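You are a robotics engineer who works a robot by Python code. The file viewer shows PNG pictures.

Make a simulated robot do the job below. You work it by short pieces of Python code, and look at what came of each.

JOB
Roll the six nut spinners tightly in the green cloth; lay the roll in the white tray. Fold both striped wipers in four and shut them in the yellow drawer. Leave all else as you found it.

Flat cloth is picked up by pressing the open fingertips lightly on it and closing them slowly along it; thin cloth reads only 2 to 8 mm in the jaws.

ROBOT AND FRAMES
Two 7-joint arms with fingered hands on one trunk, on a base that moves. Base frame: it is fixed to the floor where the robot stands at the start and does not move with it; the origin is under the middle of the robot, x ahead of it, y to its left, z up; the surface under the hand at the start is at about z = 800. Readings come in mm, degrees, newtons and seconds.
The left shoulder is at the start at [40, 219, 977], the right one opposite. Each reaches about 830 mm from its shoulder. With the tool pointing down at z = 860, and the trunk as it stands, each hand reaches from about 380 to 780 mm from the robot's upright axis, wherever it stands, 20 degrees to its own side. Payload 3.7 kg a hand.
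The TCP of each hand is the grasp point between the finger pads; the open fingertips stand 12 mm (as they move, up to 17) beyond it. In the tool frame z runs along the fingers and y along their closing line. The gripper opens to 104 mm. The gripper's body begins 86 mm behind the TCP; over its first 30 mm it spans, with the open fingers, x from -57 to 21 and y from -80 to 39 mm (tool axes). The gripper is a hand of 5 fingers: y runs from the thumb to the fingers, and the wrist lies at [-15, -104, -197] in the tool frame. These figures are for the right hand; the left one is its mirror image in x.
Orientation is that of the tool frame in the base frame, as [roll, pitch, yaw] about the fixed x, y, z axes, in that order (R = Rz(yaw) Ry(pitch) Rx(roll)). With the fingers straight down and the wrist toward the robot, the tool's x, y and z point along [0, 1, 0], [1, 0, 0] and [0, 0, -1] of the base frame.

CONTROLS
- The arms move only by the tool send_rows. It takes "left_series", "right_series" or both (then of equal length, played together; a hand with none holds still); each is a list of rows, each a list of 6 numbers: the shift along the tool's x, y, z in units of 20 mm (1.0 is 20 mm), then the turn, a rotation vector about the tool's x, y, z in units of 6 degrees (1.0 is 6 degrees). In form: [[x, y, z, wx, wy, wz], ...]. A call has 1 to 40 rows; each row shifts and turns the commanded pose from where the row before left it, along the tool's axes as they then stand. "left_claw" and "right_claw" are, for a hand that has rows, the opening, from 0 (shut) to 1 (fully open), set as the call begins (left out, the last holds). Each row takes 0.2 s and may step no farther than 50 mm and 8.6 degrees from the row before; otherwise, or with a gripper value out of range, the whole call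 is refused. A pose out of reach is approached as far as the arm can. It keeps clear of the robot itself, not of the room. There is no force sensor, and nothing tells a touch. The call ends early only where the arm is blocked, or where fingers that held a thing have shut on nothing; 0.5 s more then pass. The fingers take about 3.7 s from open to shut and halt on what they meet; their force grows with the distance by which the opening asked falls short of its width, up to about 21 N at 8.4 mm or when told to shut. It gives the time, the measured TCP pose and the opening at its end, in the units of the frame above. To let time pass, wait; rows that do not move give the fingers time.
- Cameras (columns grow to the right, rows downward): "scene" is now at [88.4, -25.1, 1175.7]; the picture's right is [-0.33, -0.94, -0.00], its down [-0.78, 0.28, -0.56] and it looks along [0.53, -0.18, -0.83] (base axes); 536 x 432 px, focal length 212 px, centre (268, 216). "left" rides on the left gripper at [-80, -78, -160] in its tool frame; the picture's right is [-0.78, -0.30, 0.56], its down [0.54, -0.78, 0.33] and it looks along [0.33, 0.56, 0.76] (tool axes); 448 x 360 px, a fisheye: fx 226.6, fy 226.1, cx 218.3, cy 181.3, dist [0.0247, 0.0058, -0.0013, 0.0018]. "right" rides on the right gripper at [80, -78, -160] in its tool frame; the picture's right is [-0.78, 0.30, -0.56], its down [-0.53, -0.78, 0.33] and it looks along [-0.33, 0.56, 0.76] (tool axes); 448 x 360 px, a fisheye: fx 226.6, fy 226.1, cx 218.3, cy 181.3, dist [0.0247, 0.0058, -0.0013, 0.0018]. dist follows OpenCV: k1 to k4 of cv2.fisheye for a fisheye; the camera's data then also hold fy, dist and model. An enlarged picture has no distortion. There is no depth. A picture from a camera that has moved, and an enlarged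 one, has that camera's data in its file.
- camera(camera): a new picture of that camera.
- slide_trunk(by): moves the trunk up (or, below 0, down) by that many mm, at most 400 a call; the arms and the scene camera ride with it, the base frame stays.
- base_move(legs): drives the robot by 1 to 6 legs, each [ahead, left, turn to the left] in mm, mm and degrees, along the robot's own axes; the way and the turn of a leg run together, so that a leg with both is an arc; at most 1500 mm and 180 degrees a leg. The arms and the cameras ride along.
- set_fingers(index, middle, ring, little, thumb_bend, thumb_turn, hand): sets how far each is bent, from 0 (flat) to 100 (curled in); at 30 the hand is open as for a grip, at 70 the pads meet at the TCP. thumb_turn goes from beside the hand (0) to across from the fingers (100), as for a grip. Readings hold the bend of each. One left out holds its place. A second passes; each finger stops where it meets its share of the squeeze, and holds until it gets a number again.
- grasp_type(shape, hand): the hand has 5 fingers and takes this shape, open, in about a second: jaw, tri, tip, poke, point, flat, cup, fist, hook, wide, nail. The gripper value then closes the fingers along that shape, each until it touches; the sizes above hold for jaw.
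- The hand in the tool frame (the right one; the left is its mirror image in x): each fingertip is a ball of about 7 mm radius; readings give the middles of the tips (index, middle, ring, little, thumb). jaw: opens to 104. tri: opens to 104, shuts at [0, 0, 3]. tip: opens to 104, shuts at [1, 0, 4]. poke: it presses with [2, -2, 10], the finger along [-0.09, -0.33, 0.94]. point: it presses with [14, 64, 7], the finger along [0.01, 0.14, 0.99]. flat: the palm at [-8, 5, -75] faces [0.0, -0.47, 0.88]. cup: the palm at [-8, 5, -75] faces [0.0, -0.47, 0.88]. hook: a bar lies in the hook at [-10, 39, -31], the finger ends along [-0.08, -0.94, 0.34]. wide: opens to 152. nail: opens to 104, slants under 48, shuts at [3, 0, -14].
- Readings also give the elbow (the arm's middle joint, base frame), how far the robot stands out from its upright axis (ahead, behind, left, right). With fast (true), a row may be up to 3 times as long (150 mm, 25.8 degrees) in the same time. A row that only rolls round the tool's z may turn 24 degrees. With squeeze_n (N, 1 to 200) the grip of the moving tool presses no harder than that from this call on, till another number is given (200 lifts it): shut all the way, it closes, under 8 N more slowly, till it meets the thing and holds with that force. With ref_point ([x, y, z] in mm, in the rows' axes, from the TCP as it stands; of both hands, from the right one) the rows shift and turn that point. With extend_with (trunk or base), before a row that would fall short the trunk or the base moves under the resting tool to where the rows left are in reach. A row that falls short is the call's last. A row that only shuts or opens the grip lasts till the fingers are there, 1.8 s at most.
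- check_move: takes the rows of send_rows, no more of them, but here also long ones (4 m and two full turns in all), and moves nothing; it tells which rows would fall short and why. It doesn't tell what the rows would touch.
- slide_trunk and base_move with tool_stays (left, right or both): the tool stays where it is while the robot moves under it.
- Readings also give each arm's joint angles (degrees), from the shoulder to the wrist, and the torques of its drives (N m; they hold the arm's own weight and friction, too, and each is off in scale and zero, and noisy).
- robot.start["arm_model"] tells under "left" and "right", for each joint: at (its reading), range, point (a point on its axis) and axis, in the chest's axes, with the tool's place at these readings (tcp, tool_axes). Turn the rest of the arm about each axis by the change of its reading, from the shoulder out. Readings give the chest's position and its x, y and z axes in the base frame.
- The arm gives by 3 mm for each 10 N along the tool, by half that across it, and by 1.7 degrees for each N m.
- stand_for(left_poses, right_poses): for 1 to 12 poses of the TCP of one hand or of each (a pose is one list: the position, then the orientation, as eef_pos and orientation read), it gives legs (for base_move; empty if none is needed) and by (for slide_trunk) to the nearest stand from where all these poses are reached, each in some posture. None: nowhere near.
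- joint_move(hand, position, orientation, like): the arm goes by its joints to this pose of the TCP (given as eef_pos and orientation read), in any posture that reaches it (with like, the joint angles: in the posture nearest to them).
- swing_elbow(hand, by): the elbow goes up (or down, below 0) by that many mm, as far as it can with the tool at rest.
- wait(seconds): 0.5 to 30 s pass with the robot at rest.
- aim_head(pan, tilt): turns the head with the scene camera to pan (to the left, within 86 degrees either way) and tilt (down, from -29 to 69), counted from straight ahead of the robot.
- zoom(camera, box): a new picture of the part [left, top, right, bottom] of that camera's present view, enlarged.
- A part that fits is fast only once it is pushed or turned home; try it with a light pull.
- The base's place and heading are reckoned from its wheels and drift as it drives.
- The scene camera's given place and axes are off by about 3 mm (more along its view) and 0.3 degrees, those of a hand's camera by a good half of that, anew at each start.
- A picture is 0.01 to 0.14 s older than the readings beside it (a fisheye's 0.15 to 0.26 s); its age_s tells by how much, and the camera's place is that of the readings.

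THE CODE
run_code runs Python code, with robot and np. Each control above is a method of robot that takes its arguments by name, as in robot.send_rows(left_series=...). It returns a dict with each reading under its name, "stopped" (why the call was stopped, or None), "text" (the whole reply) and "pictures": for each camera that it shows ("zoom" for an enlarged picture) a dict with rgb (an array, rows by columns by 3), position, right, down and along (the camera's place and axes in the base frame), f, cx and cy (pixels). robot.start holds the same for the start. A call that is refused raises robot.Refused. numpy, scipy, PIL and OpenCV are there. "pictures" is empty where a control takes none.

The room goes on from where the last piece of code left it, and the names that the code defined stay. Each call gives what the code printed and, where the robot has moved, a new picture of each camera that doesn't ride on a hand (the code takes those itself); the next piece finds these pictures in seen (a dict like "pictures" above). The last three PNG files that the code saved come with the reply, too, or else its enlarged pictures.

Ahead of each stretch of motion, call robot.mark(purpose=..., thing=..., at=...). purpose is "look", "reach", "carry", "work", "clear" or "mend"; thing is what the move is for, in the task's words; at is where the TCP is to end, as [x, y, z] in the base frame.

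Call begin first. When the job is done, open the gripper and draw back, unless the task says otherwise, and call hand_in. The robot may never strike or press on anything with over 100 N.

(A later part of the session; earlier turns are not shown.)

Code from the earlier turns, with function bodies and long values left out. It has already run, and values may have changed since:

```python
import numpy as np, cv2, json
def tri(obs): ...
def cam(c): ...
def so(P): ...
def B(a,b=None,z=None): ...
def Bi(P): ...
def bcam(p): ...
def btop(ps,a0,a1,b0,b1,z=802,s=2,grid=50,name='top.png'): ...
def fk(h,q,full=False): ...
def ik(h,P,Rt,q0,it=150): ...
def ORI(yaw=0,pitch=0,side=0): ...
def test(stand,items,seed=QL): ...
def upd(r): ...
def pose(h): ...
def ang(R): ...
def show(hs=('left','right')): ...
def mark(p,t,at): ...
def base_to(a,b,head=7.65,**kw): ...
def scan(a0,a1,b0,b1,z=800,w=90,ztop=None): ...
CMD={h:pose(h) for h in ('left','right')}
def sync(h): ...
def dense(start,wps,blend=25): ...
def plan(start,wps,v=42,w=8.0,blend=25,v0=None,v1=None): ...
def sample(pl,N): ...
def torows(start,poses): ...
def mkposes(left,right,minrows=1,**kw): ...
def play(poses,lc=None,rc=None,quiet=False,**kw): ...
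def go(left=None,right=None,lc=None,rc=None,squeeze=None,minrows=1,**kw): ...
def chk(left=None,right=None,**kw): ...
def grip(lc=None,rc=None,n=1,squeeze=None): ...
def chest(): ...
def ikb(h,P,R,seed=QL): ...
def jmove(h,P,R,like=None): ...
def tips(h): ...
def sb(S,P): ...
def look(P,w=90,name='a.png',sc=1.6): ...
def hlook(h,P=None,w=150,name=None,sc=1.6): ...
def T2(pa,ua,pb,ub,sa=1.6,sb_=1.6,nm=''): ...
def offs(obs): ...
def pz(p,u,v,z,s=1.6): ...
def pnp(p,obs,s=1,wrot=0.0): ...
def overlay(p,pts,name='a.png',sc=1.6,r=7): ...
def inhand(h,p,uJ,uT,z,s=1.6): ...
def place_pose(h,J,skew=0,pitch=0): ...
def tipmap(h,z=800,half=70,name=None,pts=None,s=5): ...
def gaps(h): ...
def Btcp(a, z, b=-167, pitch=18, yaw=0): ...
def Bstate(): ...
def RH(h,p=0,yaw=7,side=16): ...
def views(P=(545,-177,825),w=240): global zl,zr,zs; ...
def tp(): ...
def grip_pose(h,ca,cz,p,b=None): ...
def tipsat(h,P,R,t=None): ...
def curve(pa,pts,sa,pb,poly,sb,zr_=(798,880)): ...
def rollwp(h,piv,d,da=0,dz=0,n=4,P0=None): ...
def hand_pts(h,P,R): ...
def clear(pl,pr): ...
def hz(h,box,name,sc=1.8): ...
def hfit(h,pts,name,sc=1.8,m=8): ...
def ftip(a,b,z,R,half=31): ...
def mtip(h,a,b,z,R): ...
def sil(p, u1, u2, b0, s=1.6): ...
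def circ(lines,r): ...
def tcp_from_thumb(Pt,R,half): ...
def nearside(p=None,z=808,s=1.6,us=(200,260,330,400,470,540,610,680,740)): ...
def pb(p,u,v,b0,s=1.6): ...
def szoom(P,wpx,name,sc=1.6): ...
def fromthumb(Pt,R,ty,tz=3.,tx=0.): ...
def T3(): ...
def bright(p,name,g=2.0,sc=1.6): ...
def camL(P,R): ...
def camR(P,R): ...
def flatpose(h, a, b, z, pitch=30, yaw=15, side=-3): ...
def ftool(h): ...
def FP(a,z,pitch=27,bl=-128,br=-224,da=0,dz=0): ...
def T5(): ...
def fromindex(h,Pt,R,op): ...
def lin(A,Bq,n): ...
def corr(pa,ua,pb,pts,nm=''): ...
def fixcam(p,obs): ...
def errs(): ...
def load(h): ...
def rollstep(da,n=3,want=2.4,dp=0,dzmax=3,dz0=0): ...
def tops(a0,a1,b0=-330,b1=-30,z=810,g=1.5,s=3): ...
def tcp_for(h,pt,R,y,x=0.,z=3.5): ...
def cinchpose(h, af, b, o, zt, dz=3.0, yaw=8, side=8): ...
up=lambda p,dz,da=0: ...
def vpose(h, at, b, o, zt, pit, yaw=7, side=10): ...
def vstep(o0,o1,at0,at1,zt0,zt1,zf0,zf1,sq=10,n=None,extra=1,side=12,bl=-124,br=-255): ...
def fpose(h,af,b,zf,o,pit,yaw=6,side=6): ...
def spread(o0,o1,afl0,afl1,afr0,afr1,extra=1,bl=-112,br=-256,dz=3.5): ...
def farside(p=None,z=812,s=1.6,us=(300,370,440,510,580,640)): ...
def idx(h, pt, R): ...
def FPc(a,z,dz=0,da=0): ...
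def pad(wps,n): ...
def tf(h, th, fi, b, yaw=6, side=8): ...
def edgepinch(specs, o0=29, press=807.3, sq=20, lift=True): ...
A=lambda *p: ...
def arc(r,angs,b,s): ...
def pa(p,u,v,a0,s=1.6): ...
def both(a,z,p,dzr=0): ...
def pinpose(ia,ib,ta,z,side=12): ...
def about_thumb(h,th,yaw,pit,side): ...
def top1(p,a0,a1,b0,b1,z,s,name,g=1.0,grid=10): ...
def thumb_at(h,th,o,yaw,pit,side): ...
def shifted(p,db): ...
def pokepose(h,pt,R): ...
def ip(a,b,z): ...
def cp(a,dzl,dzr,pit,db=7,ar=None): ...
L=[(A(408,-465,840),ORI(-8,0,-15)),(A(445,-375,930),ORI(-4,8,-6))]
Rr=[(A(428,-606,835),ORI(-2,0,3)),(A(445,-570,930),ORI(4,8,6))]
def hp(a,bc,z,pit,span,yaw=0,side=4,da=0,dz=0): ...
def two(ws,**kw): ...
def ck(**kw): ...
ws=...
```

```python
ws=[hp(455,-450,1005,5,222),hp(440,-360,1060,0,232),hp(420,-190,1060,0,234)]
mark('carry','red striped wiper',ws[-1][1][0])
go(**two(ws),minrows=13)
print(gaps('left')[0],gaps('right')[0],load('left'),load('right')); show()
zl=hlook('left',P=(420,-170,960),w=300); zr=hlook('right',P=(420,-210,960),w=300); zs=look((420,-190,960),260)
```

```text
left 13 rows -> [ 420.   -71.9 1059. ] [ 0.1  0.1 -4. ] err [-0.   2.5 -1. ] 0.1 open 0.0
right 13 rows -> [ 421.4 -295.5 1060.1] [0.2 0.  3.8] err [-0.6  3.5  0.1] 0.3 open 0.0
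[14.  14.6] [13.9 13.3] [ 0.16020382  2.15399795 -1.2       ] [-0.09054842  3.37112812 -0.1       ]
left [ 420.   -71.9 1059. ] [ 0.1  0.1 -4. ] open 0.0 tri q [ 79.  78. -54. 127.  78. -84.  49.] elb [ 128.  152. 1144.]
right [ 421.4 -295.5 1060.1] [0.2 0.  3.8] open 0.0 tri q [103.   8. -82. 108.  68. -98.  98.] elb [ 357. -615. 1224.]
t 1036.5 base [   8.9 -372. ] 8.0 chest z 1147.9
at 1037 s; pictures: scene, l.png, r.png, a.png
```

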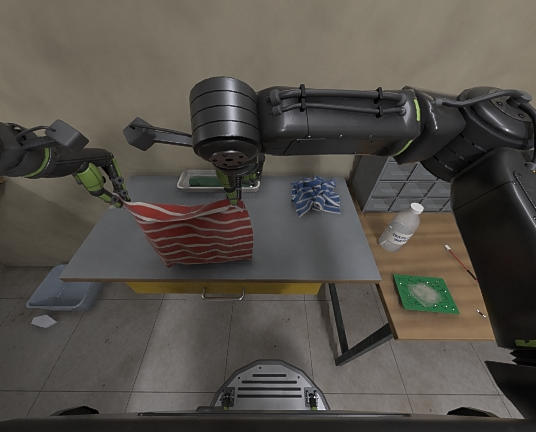

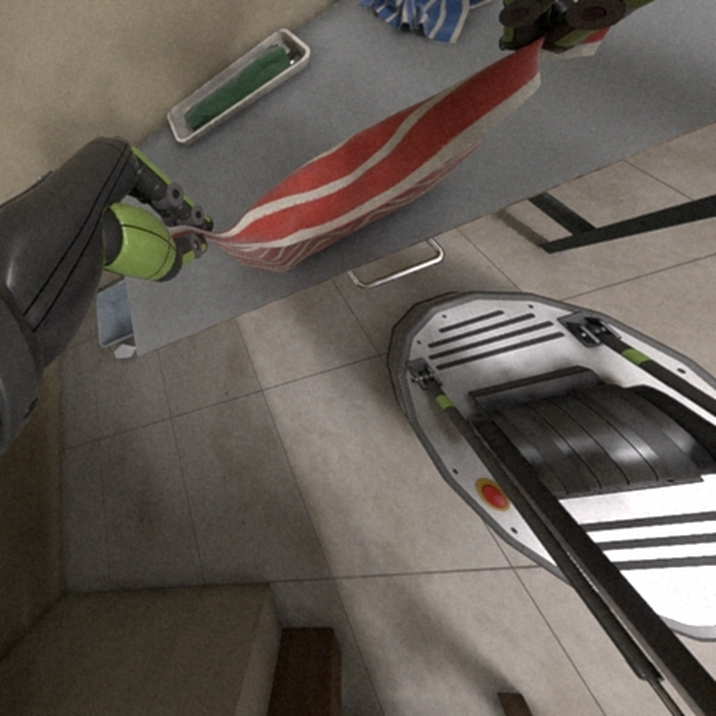

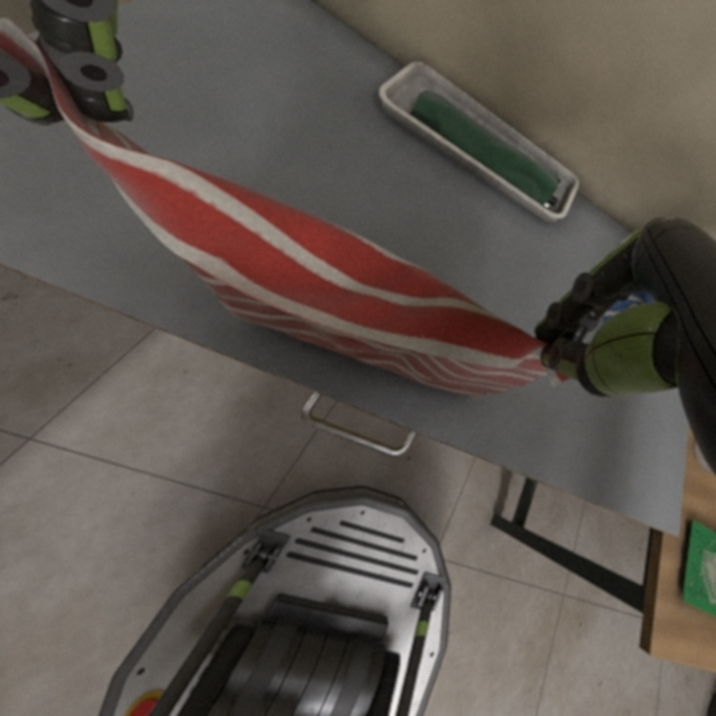

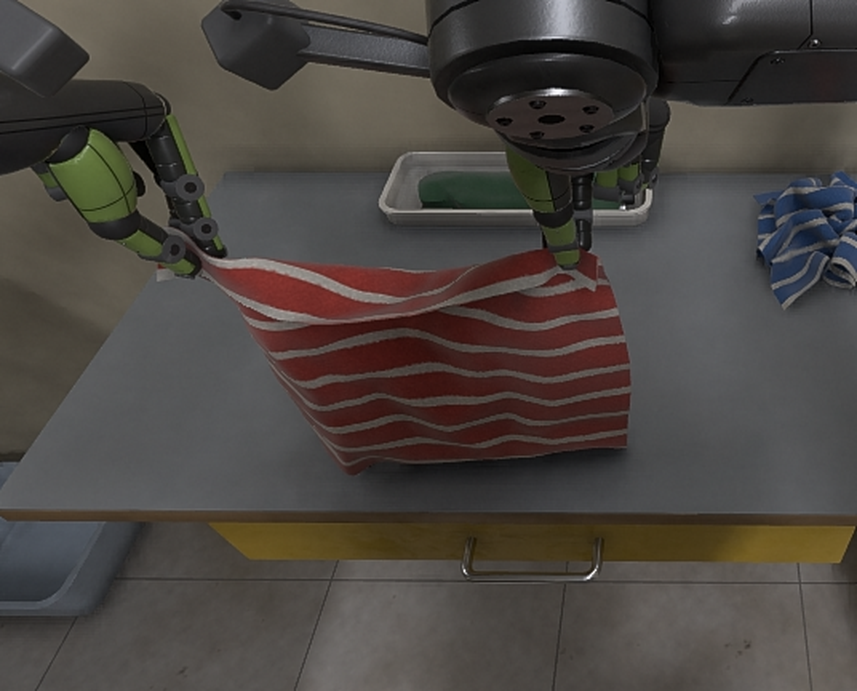

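```python
z1=look((420,-190,830),130,name='a.png')
z2=look((420,-185,1040),170,name='b.png')
z3=hlook('left',P=(420,-150,900),w=170)
```

```text
at 1037 s; pictures: a.png, b.png, l.png
```

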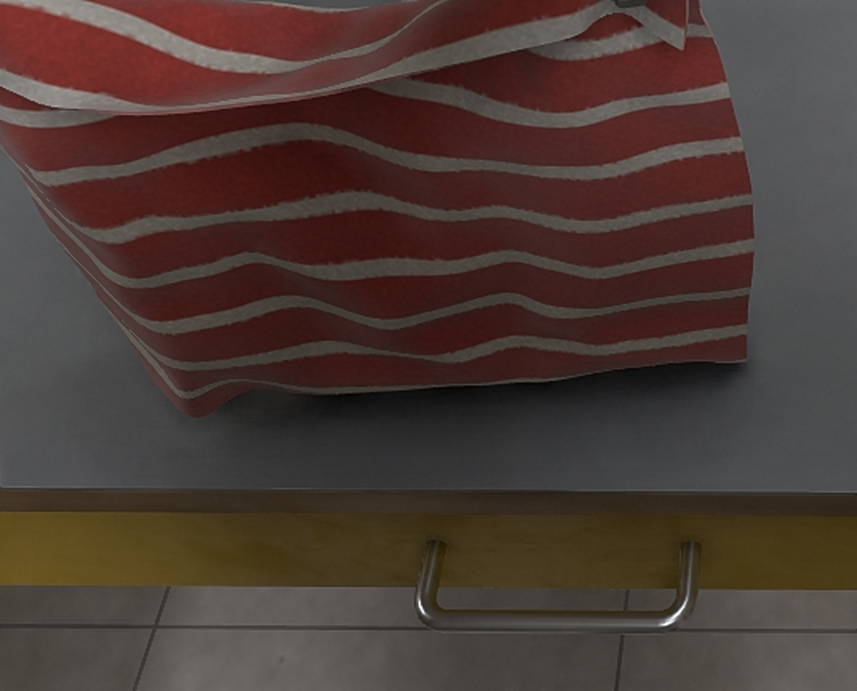

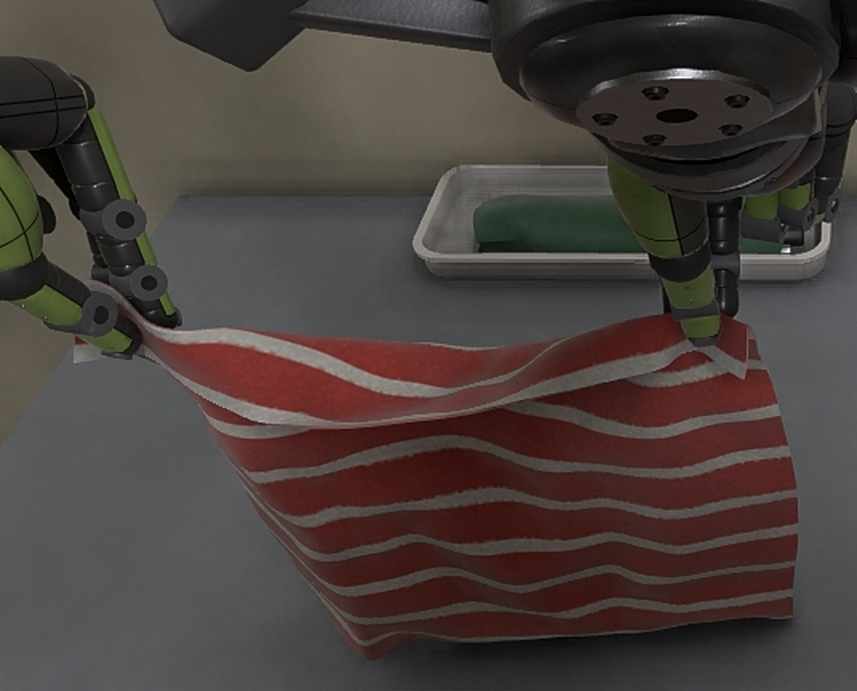

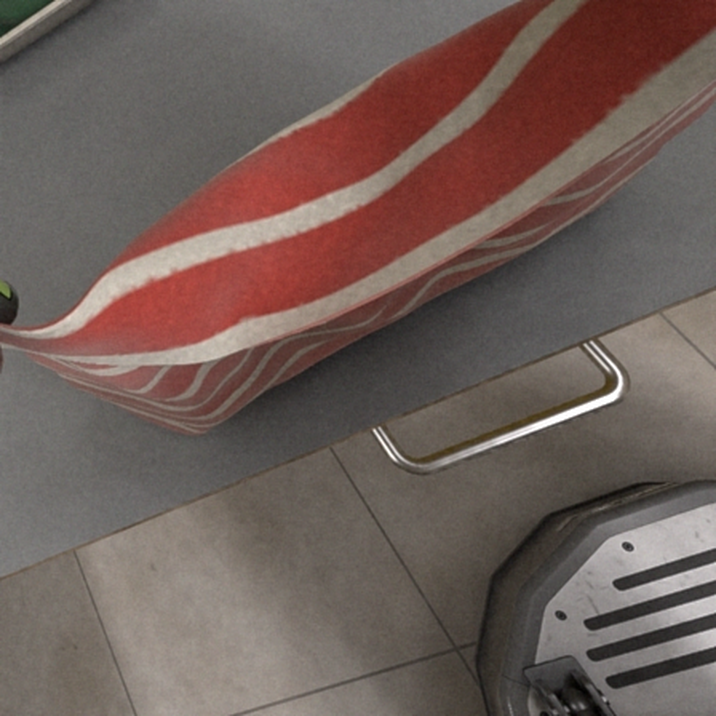

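```python
ws=[hp(405,-185,1102,-3,256)]
ck(**two(ws))
go(**two(ws),minrows=4)
print(gaps('left')[0],gaps('right')[0],load('left'),load('right'))
z2=look((410,-190,970),260,name='b.png')
z1=look((410,-190,820),130,name='a.png')
```

```text
2 every row is in reach
left 4 rows -> [ 405.9  -57.2 1100.9] [-0.4 -3.2 -4.2] err [ 0.9  1.2 -1.1] 0.5 open 0.0
right 4 rows -> [ 408.1 -302.8 1101.1] [ 0.1 -2.8  3.6] err [ 1.1  2.2 -0.9] 0.5 open 0.0
[14.  14.6] [13.9 13.3] [ 1.09235883  0.85759402 -1.3       ] [ 1.61994262  2.07531072 -1.1       ]
at 1040 s; pictures: scene, b.png, a.png
```

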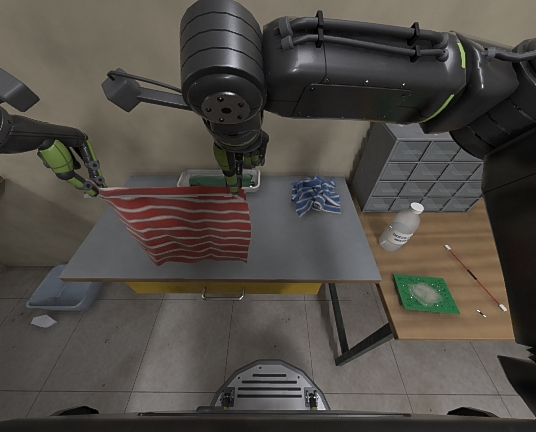

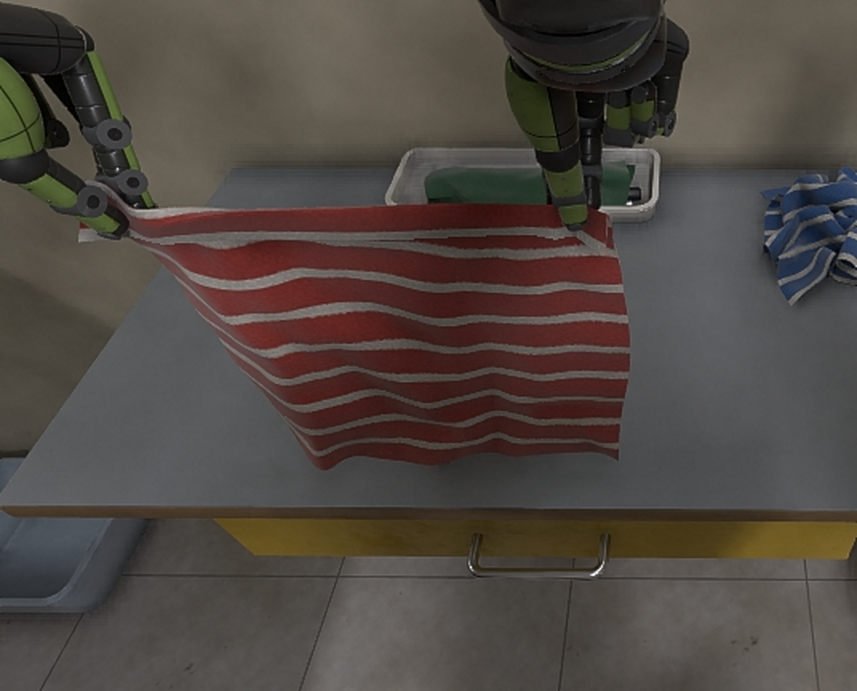

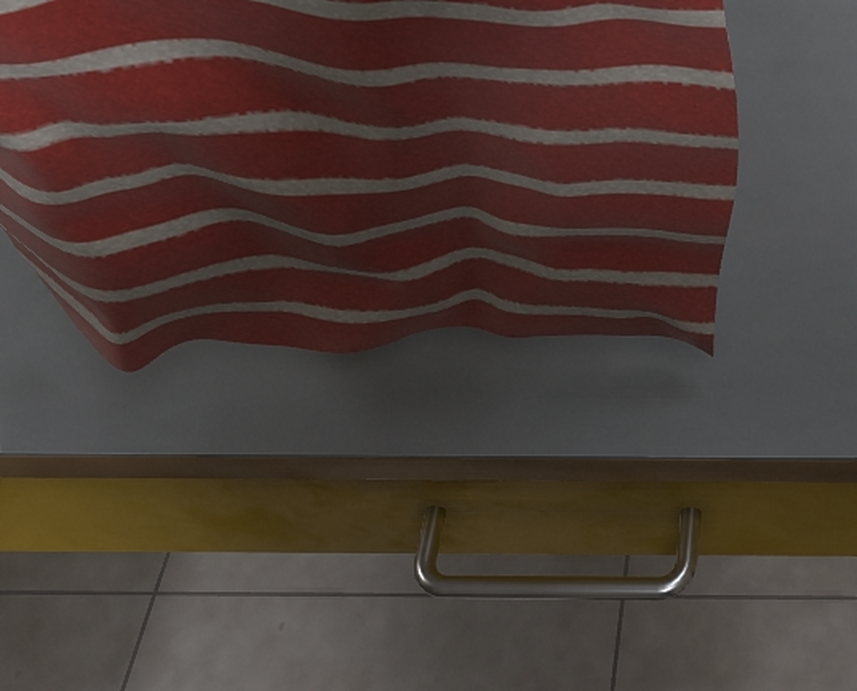

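```python
zl=hlook('left',P=(410,-120,850),w=170); zr=hlook('right',P=(410,-250,850),w=170)
```

```text
at 1040 s; pictures: l.png, r.png
```

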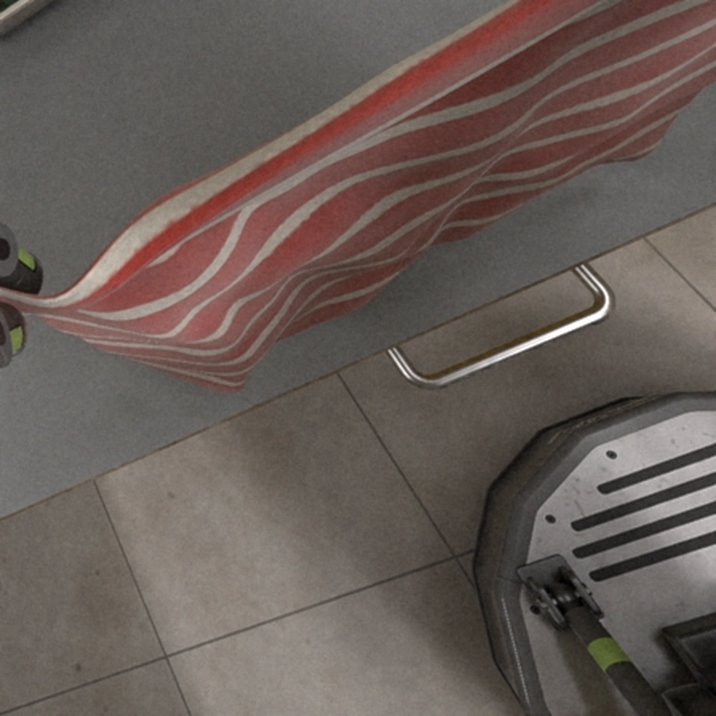

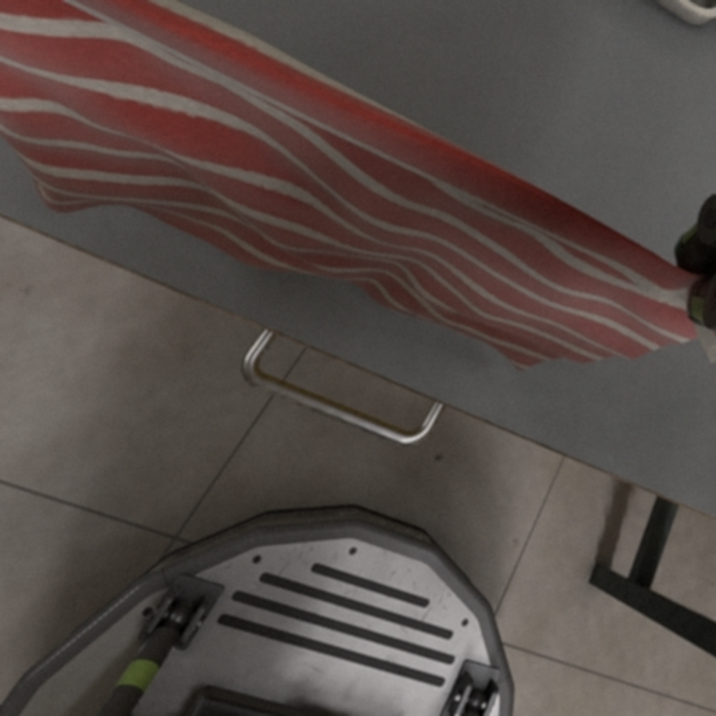

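```python
T2(z1,(714,357),shifted(zr,-9),(519,370),nm='BR corner')
T2(z1,(130,373),zl,(240,393),nm='BL bend')
T2(z1,(130,373),shifted(zr,-9),(52,212),nm='BL bend')
T2(z1,(714,357),zl,(648,156),nm='BR corner')
```

```text
BR corner [ 399.5 -313.7  835.7] [1.3 1.3]
BL bend [380.1 -82.1 852.7] [0.1 0.1]
BL bend [373.  -90.9 866.4] [0.8 0.8]
BR corner [ 402.4 -313.   831.6] [1.5 1.5]
at 1040 s; pictures: none, as the robot has not moved
```

```python
mark('work','red striped wiper',(602,-305,905))
ws=[hp(406,-185,1076,-3,258),hp(440,-185,1050,0,258),hp(520,-185,980,0,258),hp(600,-185,908,0,258)]
ck(**two(ws))
go(**two(ws),minrows=14)
print(gaps('left')[0],gaps('right')[0],load('left'),load('right'))
zl=hlook('left',P=(520,-120,810),w=260); zr=hlook('right',P=(520,-250,810),w=260); zs=look((520,-185,830),200)
```

```text
7 every row is in reach
left 14 rows -> [601.  -57.7 906.1] [-0.2 -0.3 -4.2] err [ 1.  -0.3 -1.9] 0.4 open 0.0
right 14 rows -> [ 601.5 -302.6  905.7] [ 0.3 -0.4  3.8] err [-0.5  3.4 -2.3] 0.5 open 0.0
[14.3 16.1] [13.9 13.3] [ 1.1656441  -0.61502929 -2.1       ] [-0.02419098  3.33785569 -2.5       ]
at 1044 s; pictures: scene, l.png, r.png, a.png
```

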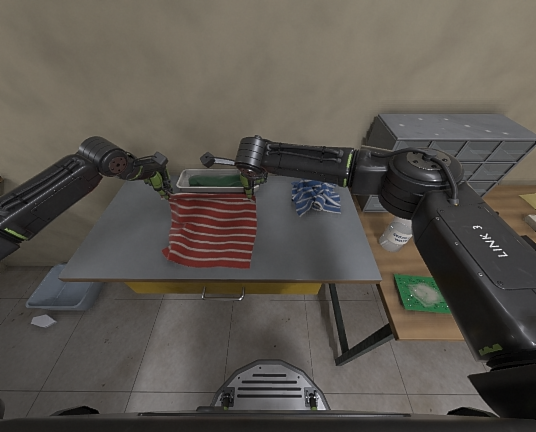

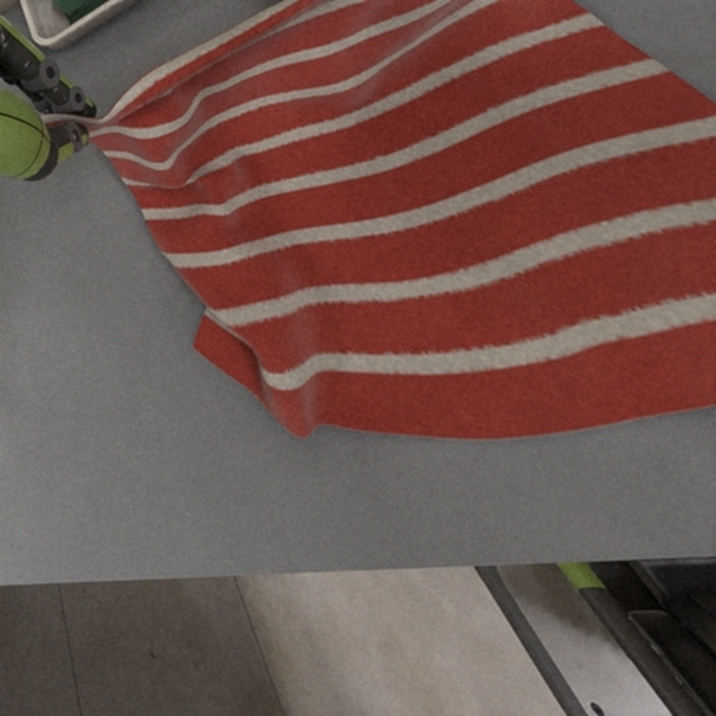

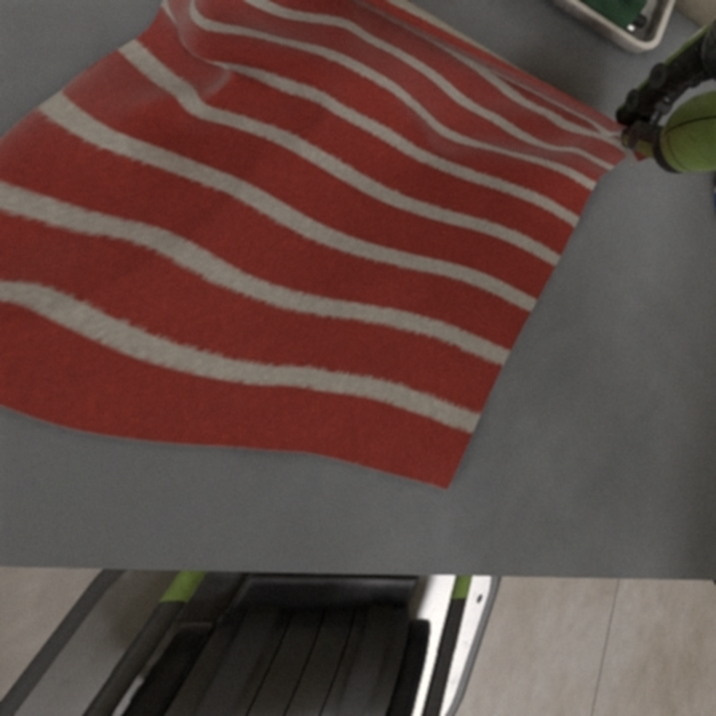

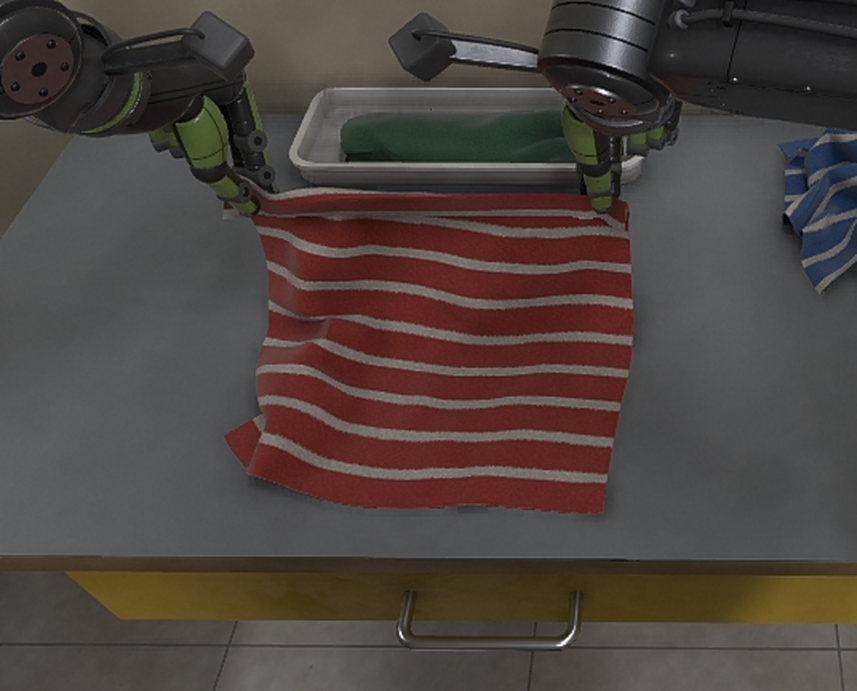

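```python
top1(zs,380,640,-340,0,803,2.6,'t1.png',g=1.2,grid=20)
zl2=hlook('left',P=(470,-80,805),w=130)
top1(zl2,390,560,-170,0,803,4.5,'t2.png',g=1.2,grid=10)
```

```text
at 1044 s; pictures: t1.png, l.png, t2.png
```

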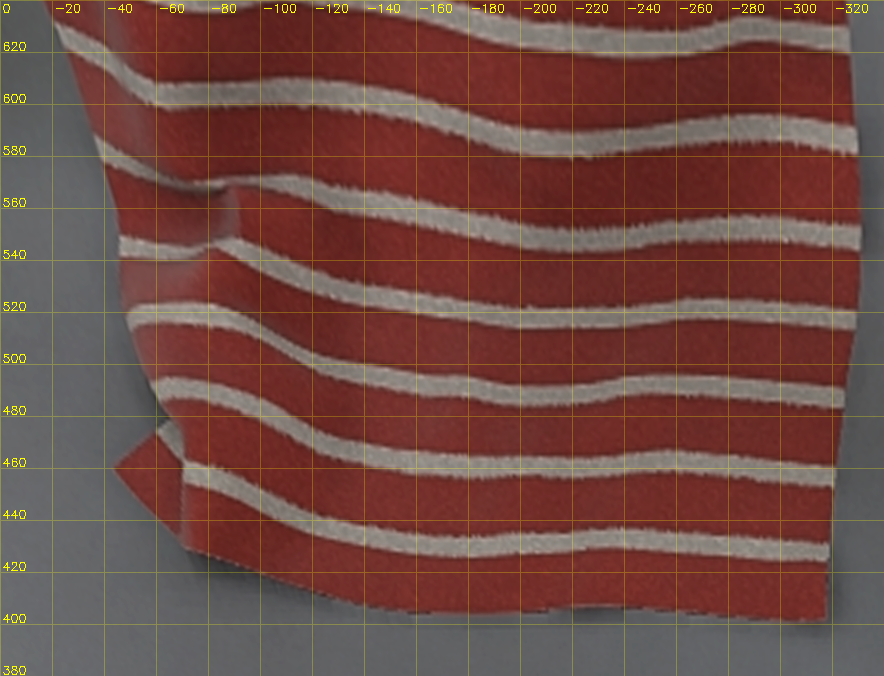

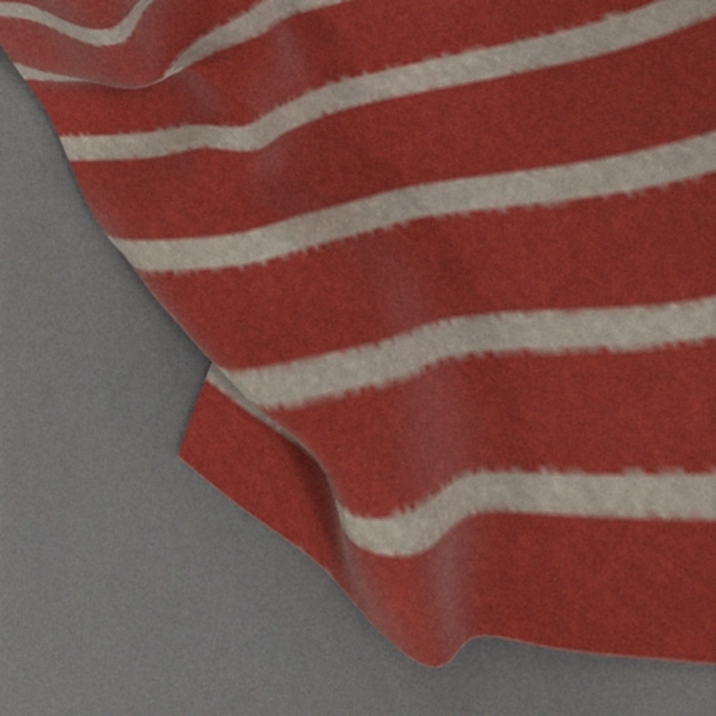

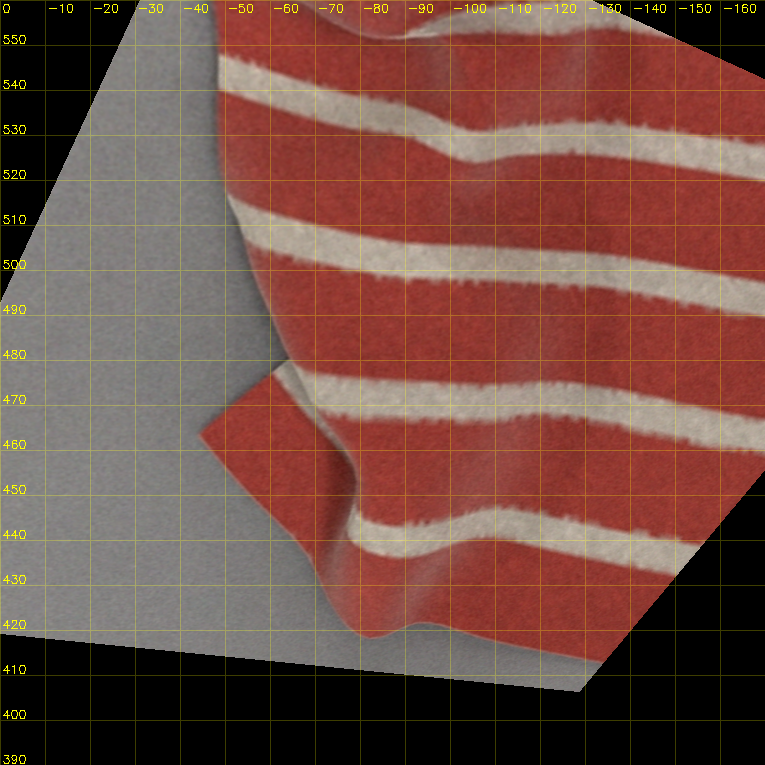

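```python
ws=[hp(668,-200,905,5,258)]
ck(**two(ws))
go(**two(ws),minrows=6)
print(gaps('left')[0],gaps('right')[0],load('left'),load('right'))
zl2=hlook('left',P=(530,-100,805),w=200); zs=look((570,-195,830),200)
top1(zs,420,680,-360,-20,803,2.6,'t1.png',g=1.2,grid=20)
```

```text
2 every row is in reach
left 6 rows -> [669.1 -72.9 903.1] [-0.   4.6 -4.2] err [ 1.1 -0.5 -1.9] 0.5 open 0.0
right 6 rows -> [ 669.8 -317.7  902.8] [0.4 4.7 3.9] err [-0.2  3.3 -2.2] 0.5 open 0.0
[14.3 14.4] [13.9 13.3] [ 1.34745849 -0.82687294 -2.1       ] [ 0.27004551  3.21180989 -2.4       ]
at 1045 s; pictures: scene, l.png, a.png, t1.png
```

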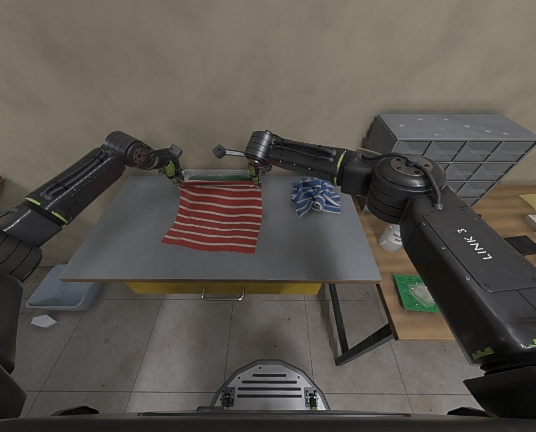

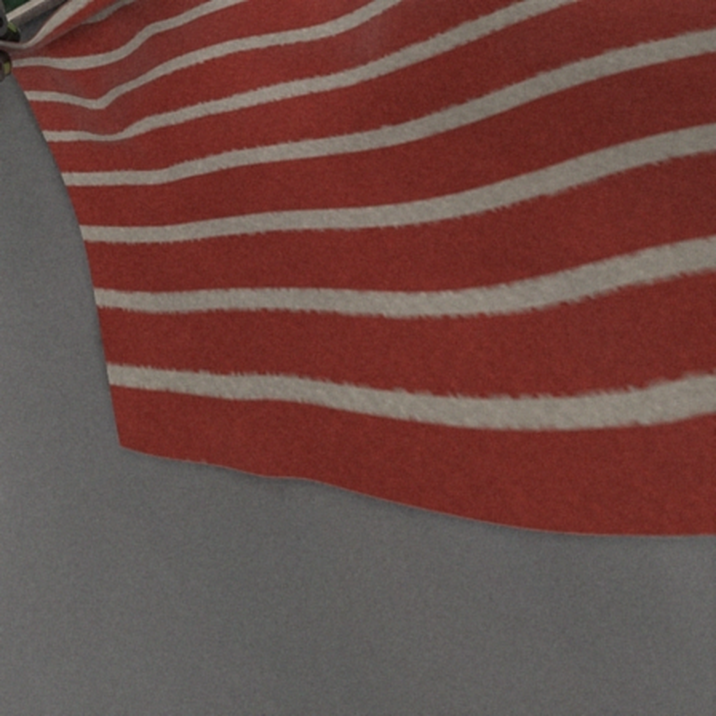

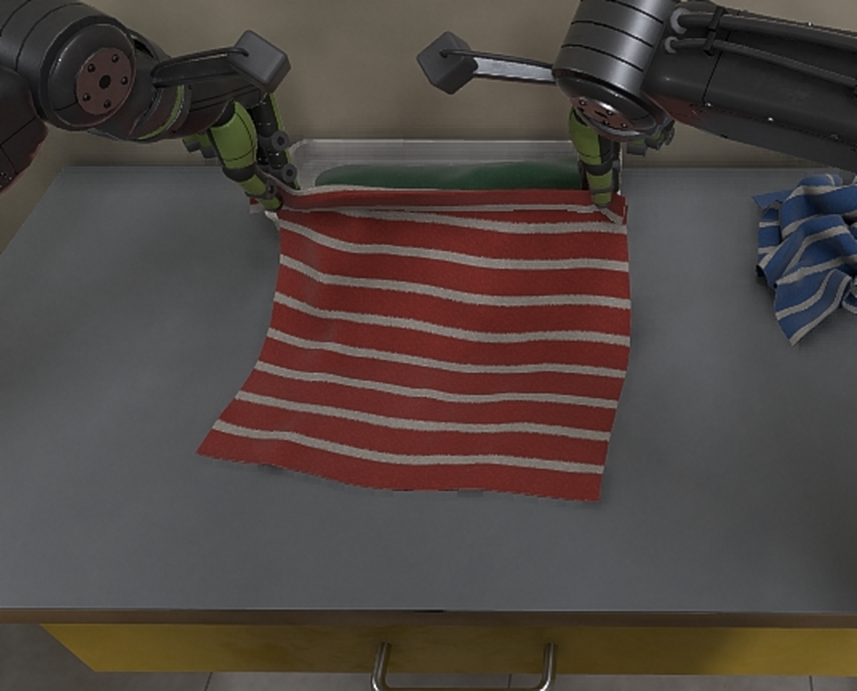

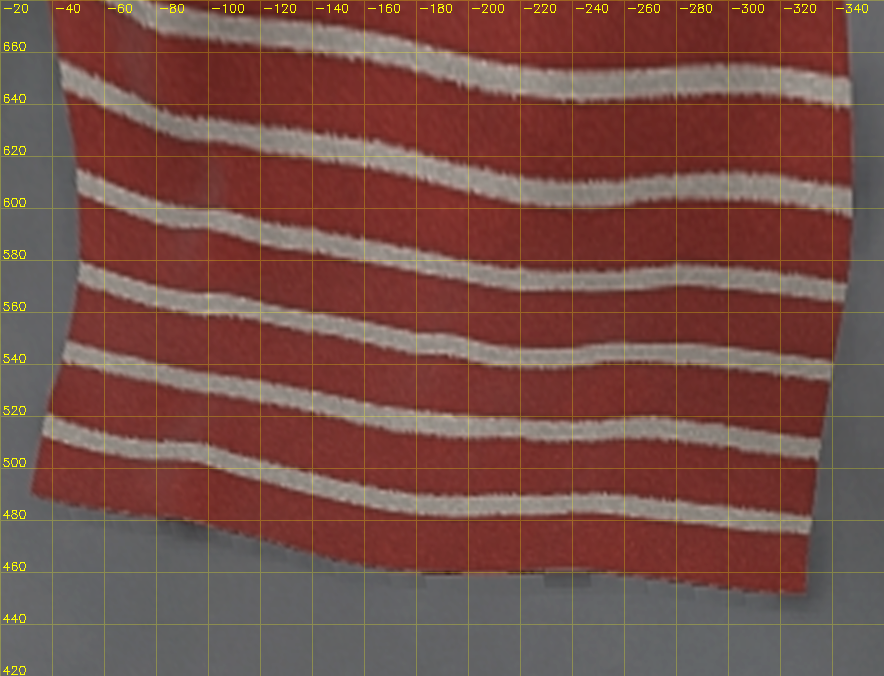

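```python
cl=np.array([490,-32.]); cr=np.array([452,-329.]); e=(cl-cr)/np.linalg.norm(cl-cr); n=np.array([e[1],-e[0]]); yw=np.degrees(np.arctan2(n[1],n[0])); print(yw)
def fp(s,z,pit=0,il=20,ir=19,k=1.0):
    l=cl-il*e+s*n; r=cr+ir*e+s*n
    return (A(l[0]-1,l[1]-0.5,z+1),ORI(yw*k,pit,-4)),(A(r[0]+1,r[1]+7,z+1),ORI(yw*k,pit,4))
ws=[fp(160,884,3,k=0.5),fp(95,860,0),fp(32,838,0)]
print([np.round(w[0][0]) for w in ws],[np.round(w[1][0]) for w in ws])
ck(**two(ws))
mark('work','red striped wiper',ws[-1][1][0])
go(**two(ws),minrows=12)
print(gaps('left')[0],gaps('right')[0],load('left'),load('right'))
zl=hlook('left',P=(530,-100,815),w=220); zr=hlook('right',P=(500,-280,815),w=220); zs=look((540,-185,815),180)
```

```text
-7.291159402943134
[array([645., -73., 885.]), array([581., -64., 861.]), array([518., -56., 839.])] [array([ 614., -323.,  885.]), array([ 550., -315.,  861.]), array([ 487., -307.,  839.])]
5 every row is in reach
left 12 rows -> [518.1 -56.9 838.1] [-7.1  0.1 -4.3] err [-0.1 -0.5 -0.9] 0.3 open 0.0
right 12 rows -> [ 486.9 -304.1  837.1] [-6.9  0.1  4. ] err [-0.2  3.1 -1.9] 0.4 open 0.0
[15.7 14.4] [13.9 13.3] [ 0.13638925 -0.78222203 -1.1       ] [ 0.29520034  2.98483082 -2.1       ]
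at 1048 s; pictures: scene, l.png, r.png, a.png
```

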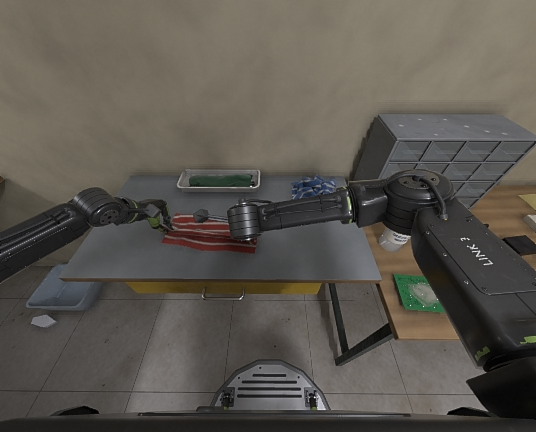

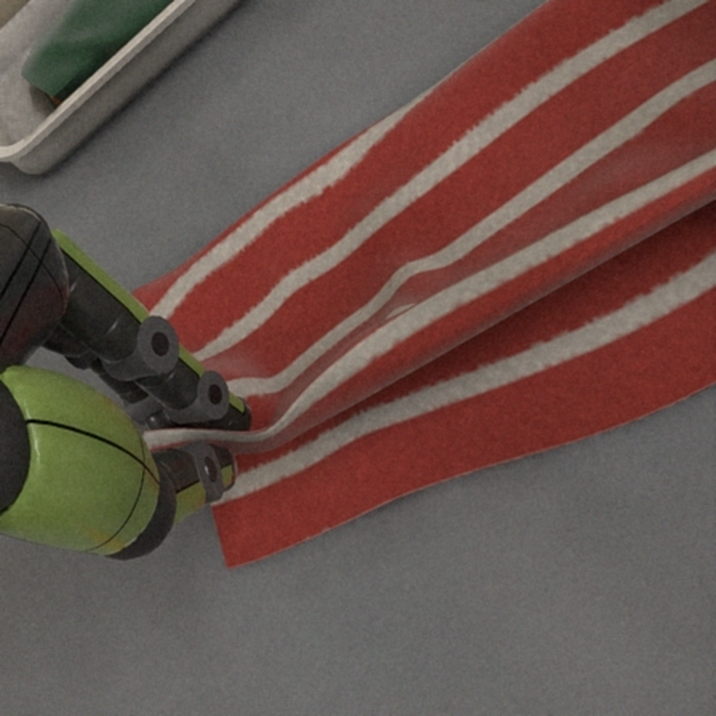

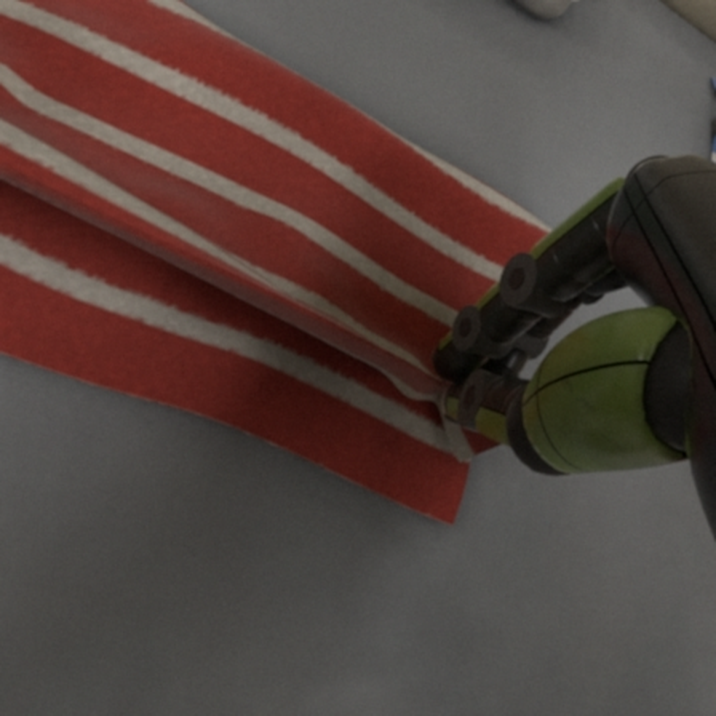

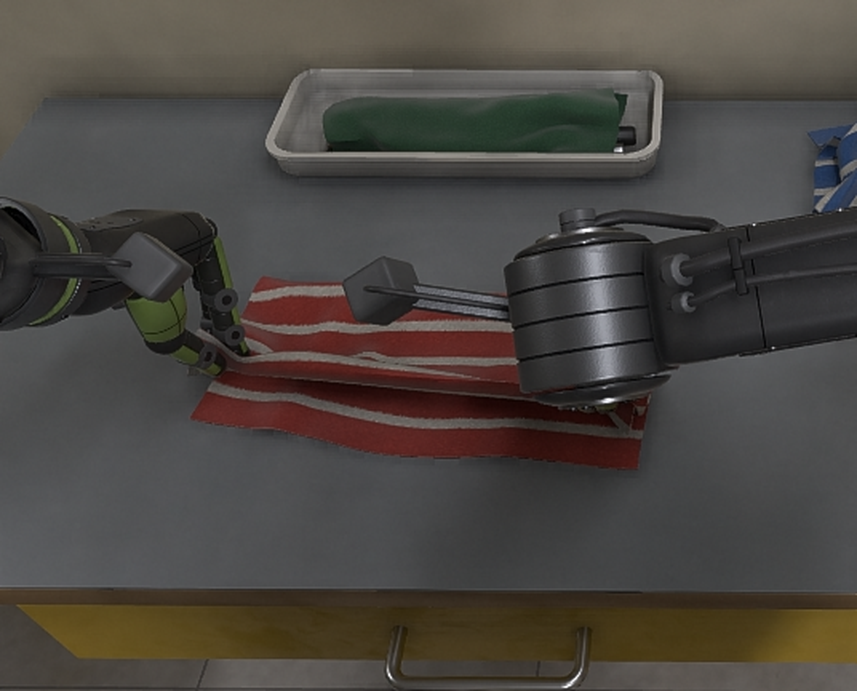

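```python
z1=look((515,-50,825),40,name='a.png')
z2=look((485,-315,825),36,name='b.png')
z3=hlook('left',P=(515,-57,828),w=75)
```

```text
at 1048 s; pictures: a.png, b.png, l.png
```

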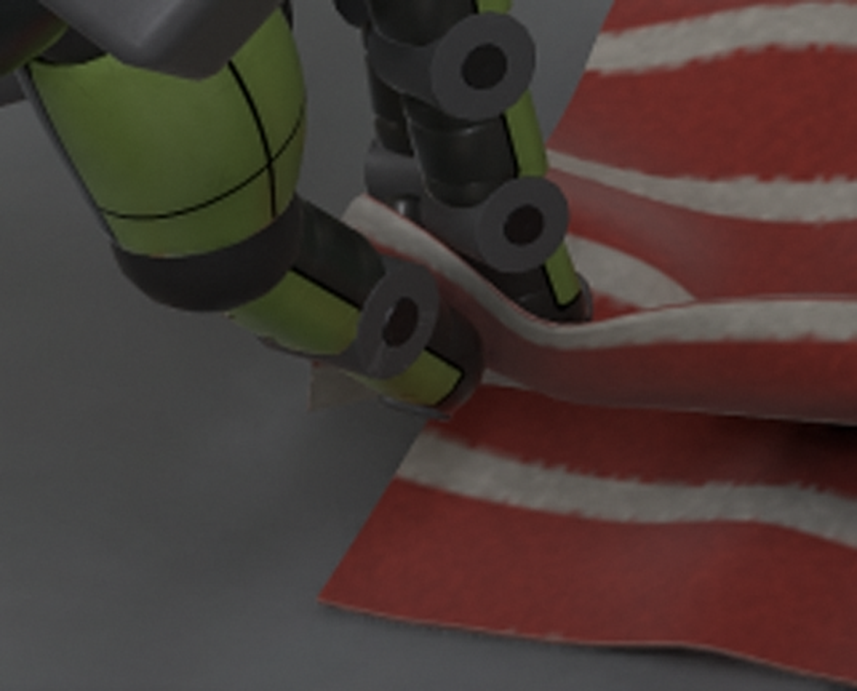

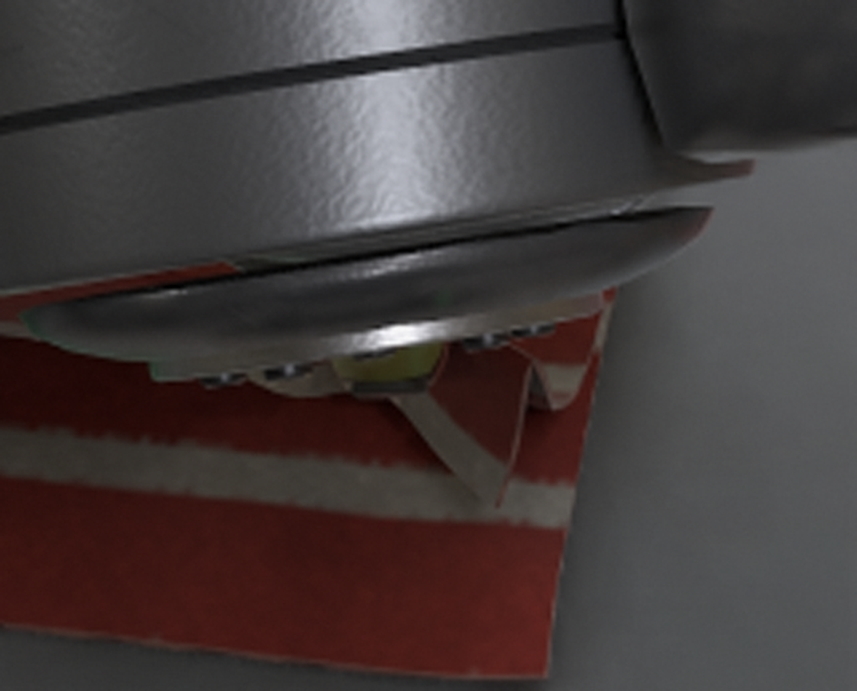

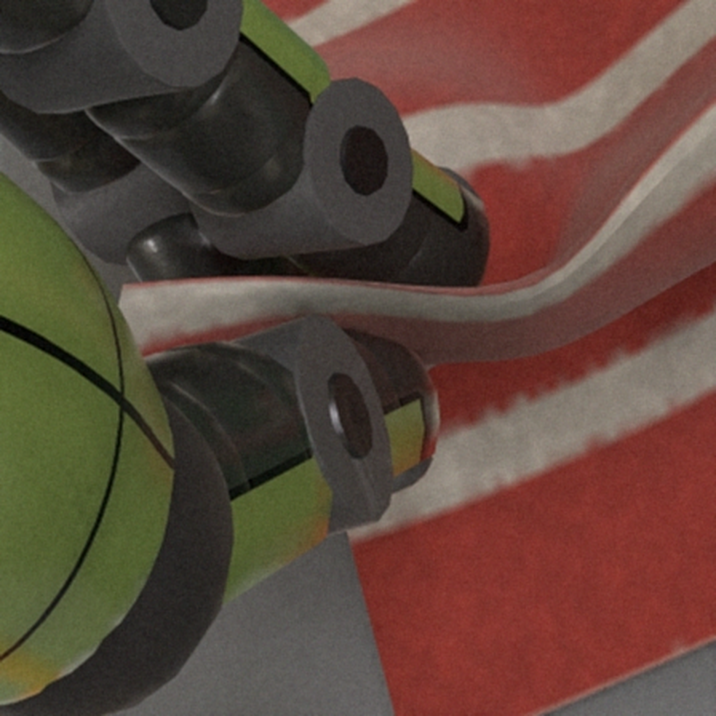

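```python
ws=[fp(22,827,-10),fp(28,820,-7),fp(40,813,0)]
go(**two(ws),minrows=6)
print(gaps('left')[0],gaps('right')[0],load('left'),load('right'))
print(np.round(tips('left')[[0,1,4]],1),np.round(tips('right')[[0,1,4]],1))
z1=look((525,-55,810),44,name='a.png'); zl=hlook('left',P=(525,-90,810),w=170); zr=hlook('right',P=(495,-280,810),w=170)
```

```text
left 6 rows -> [526.8 -59.  814.9] [-7.2  0.2 -4.5] err [ 0.7 -1.5  0.9] 0.5 open 0.0
right 6 rows -> [ 495.  -305.2  813. ] [-7.3  0.1  4. ] err [-0.1  3.  -1. ] 0.1 open 0.0
[14.  14.4] [13.9 13.3] [ 0.90205551 -1.84369923  0.7       ] [ 0.387796    2.92184046 -1.2       ]
[[524.7 -68.3 812.2]
 [529.1 -51.8 810.4]
 [516.  -57.3 812.7]] [[ 497.7 -295.1  810. ]
 [ 498.5 -311.9  808.8]
 [ 487.4 -304.5  809.2]]
at 1050 s; pictures: scene, a.png, l.png, r.png
```

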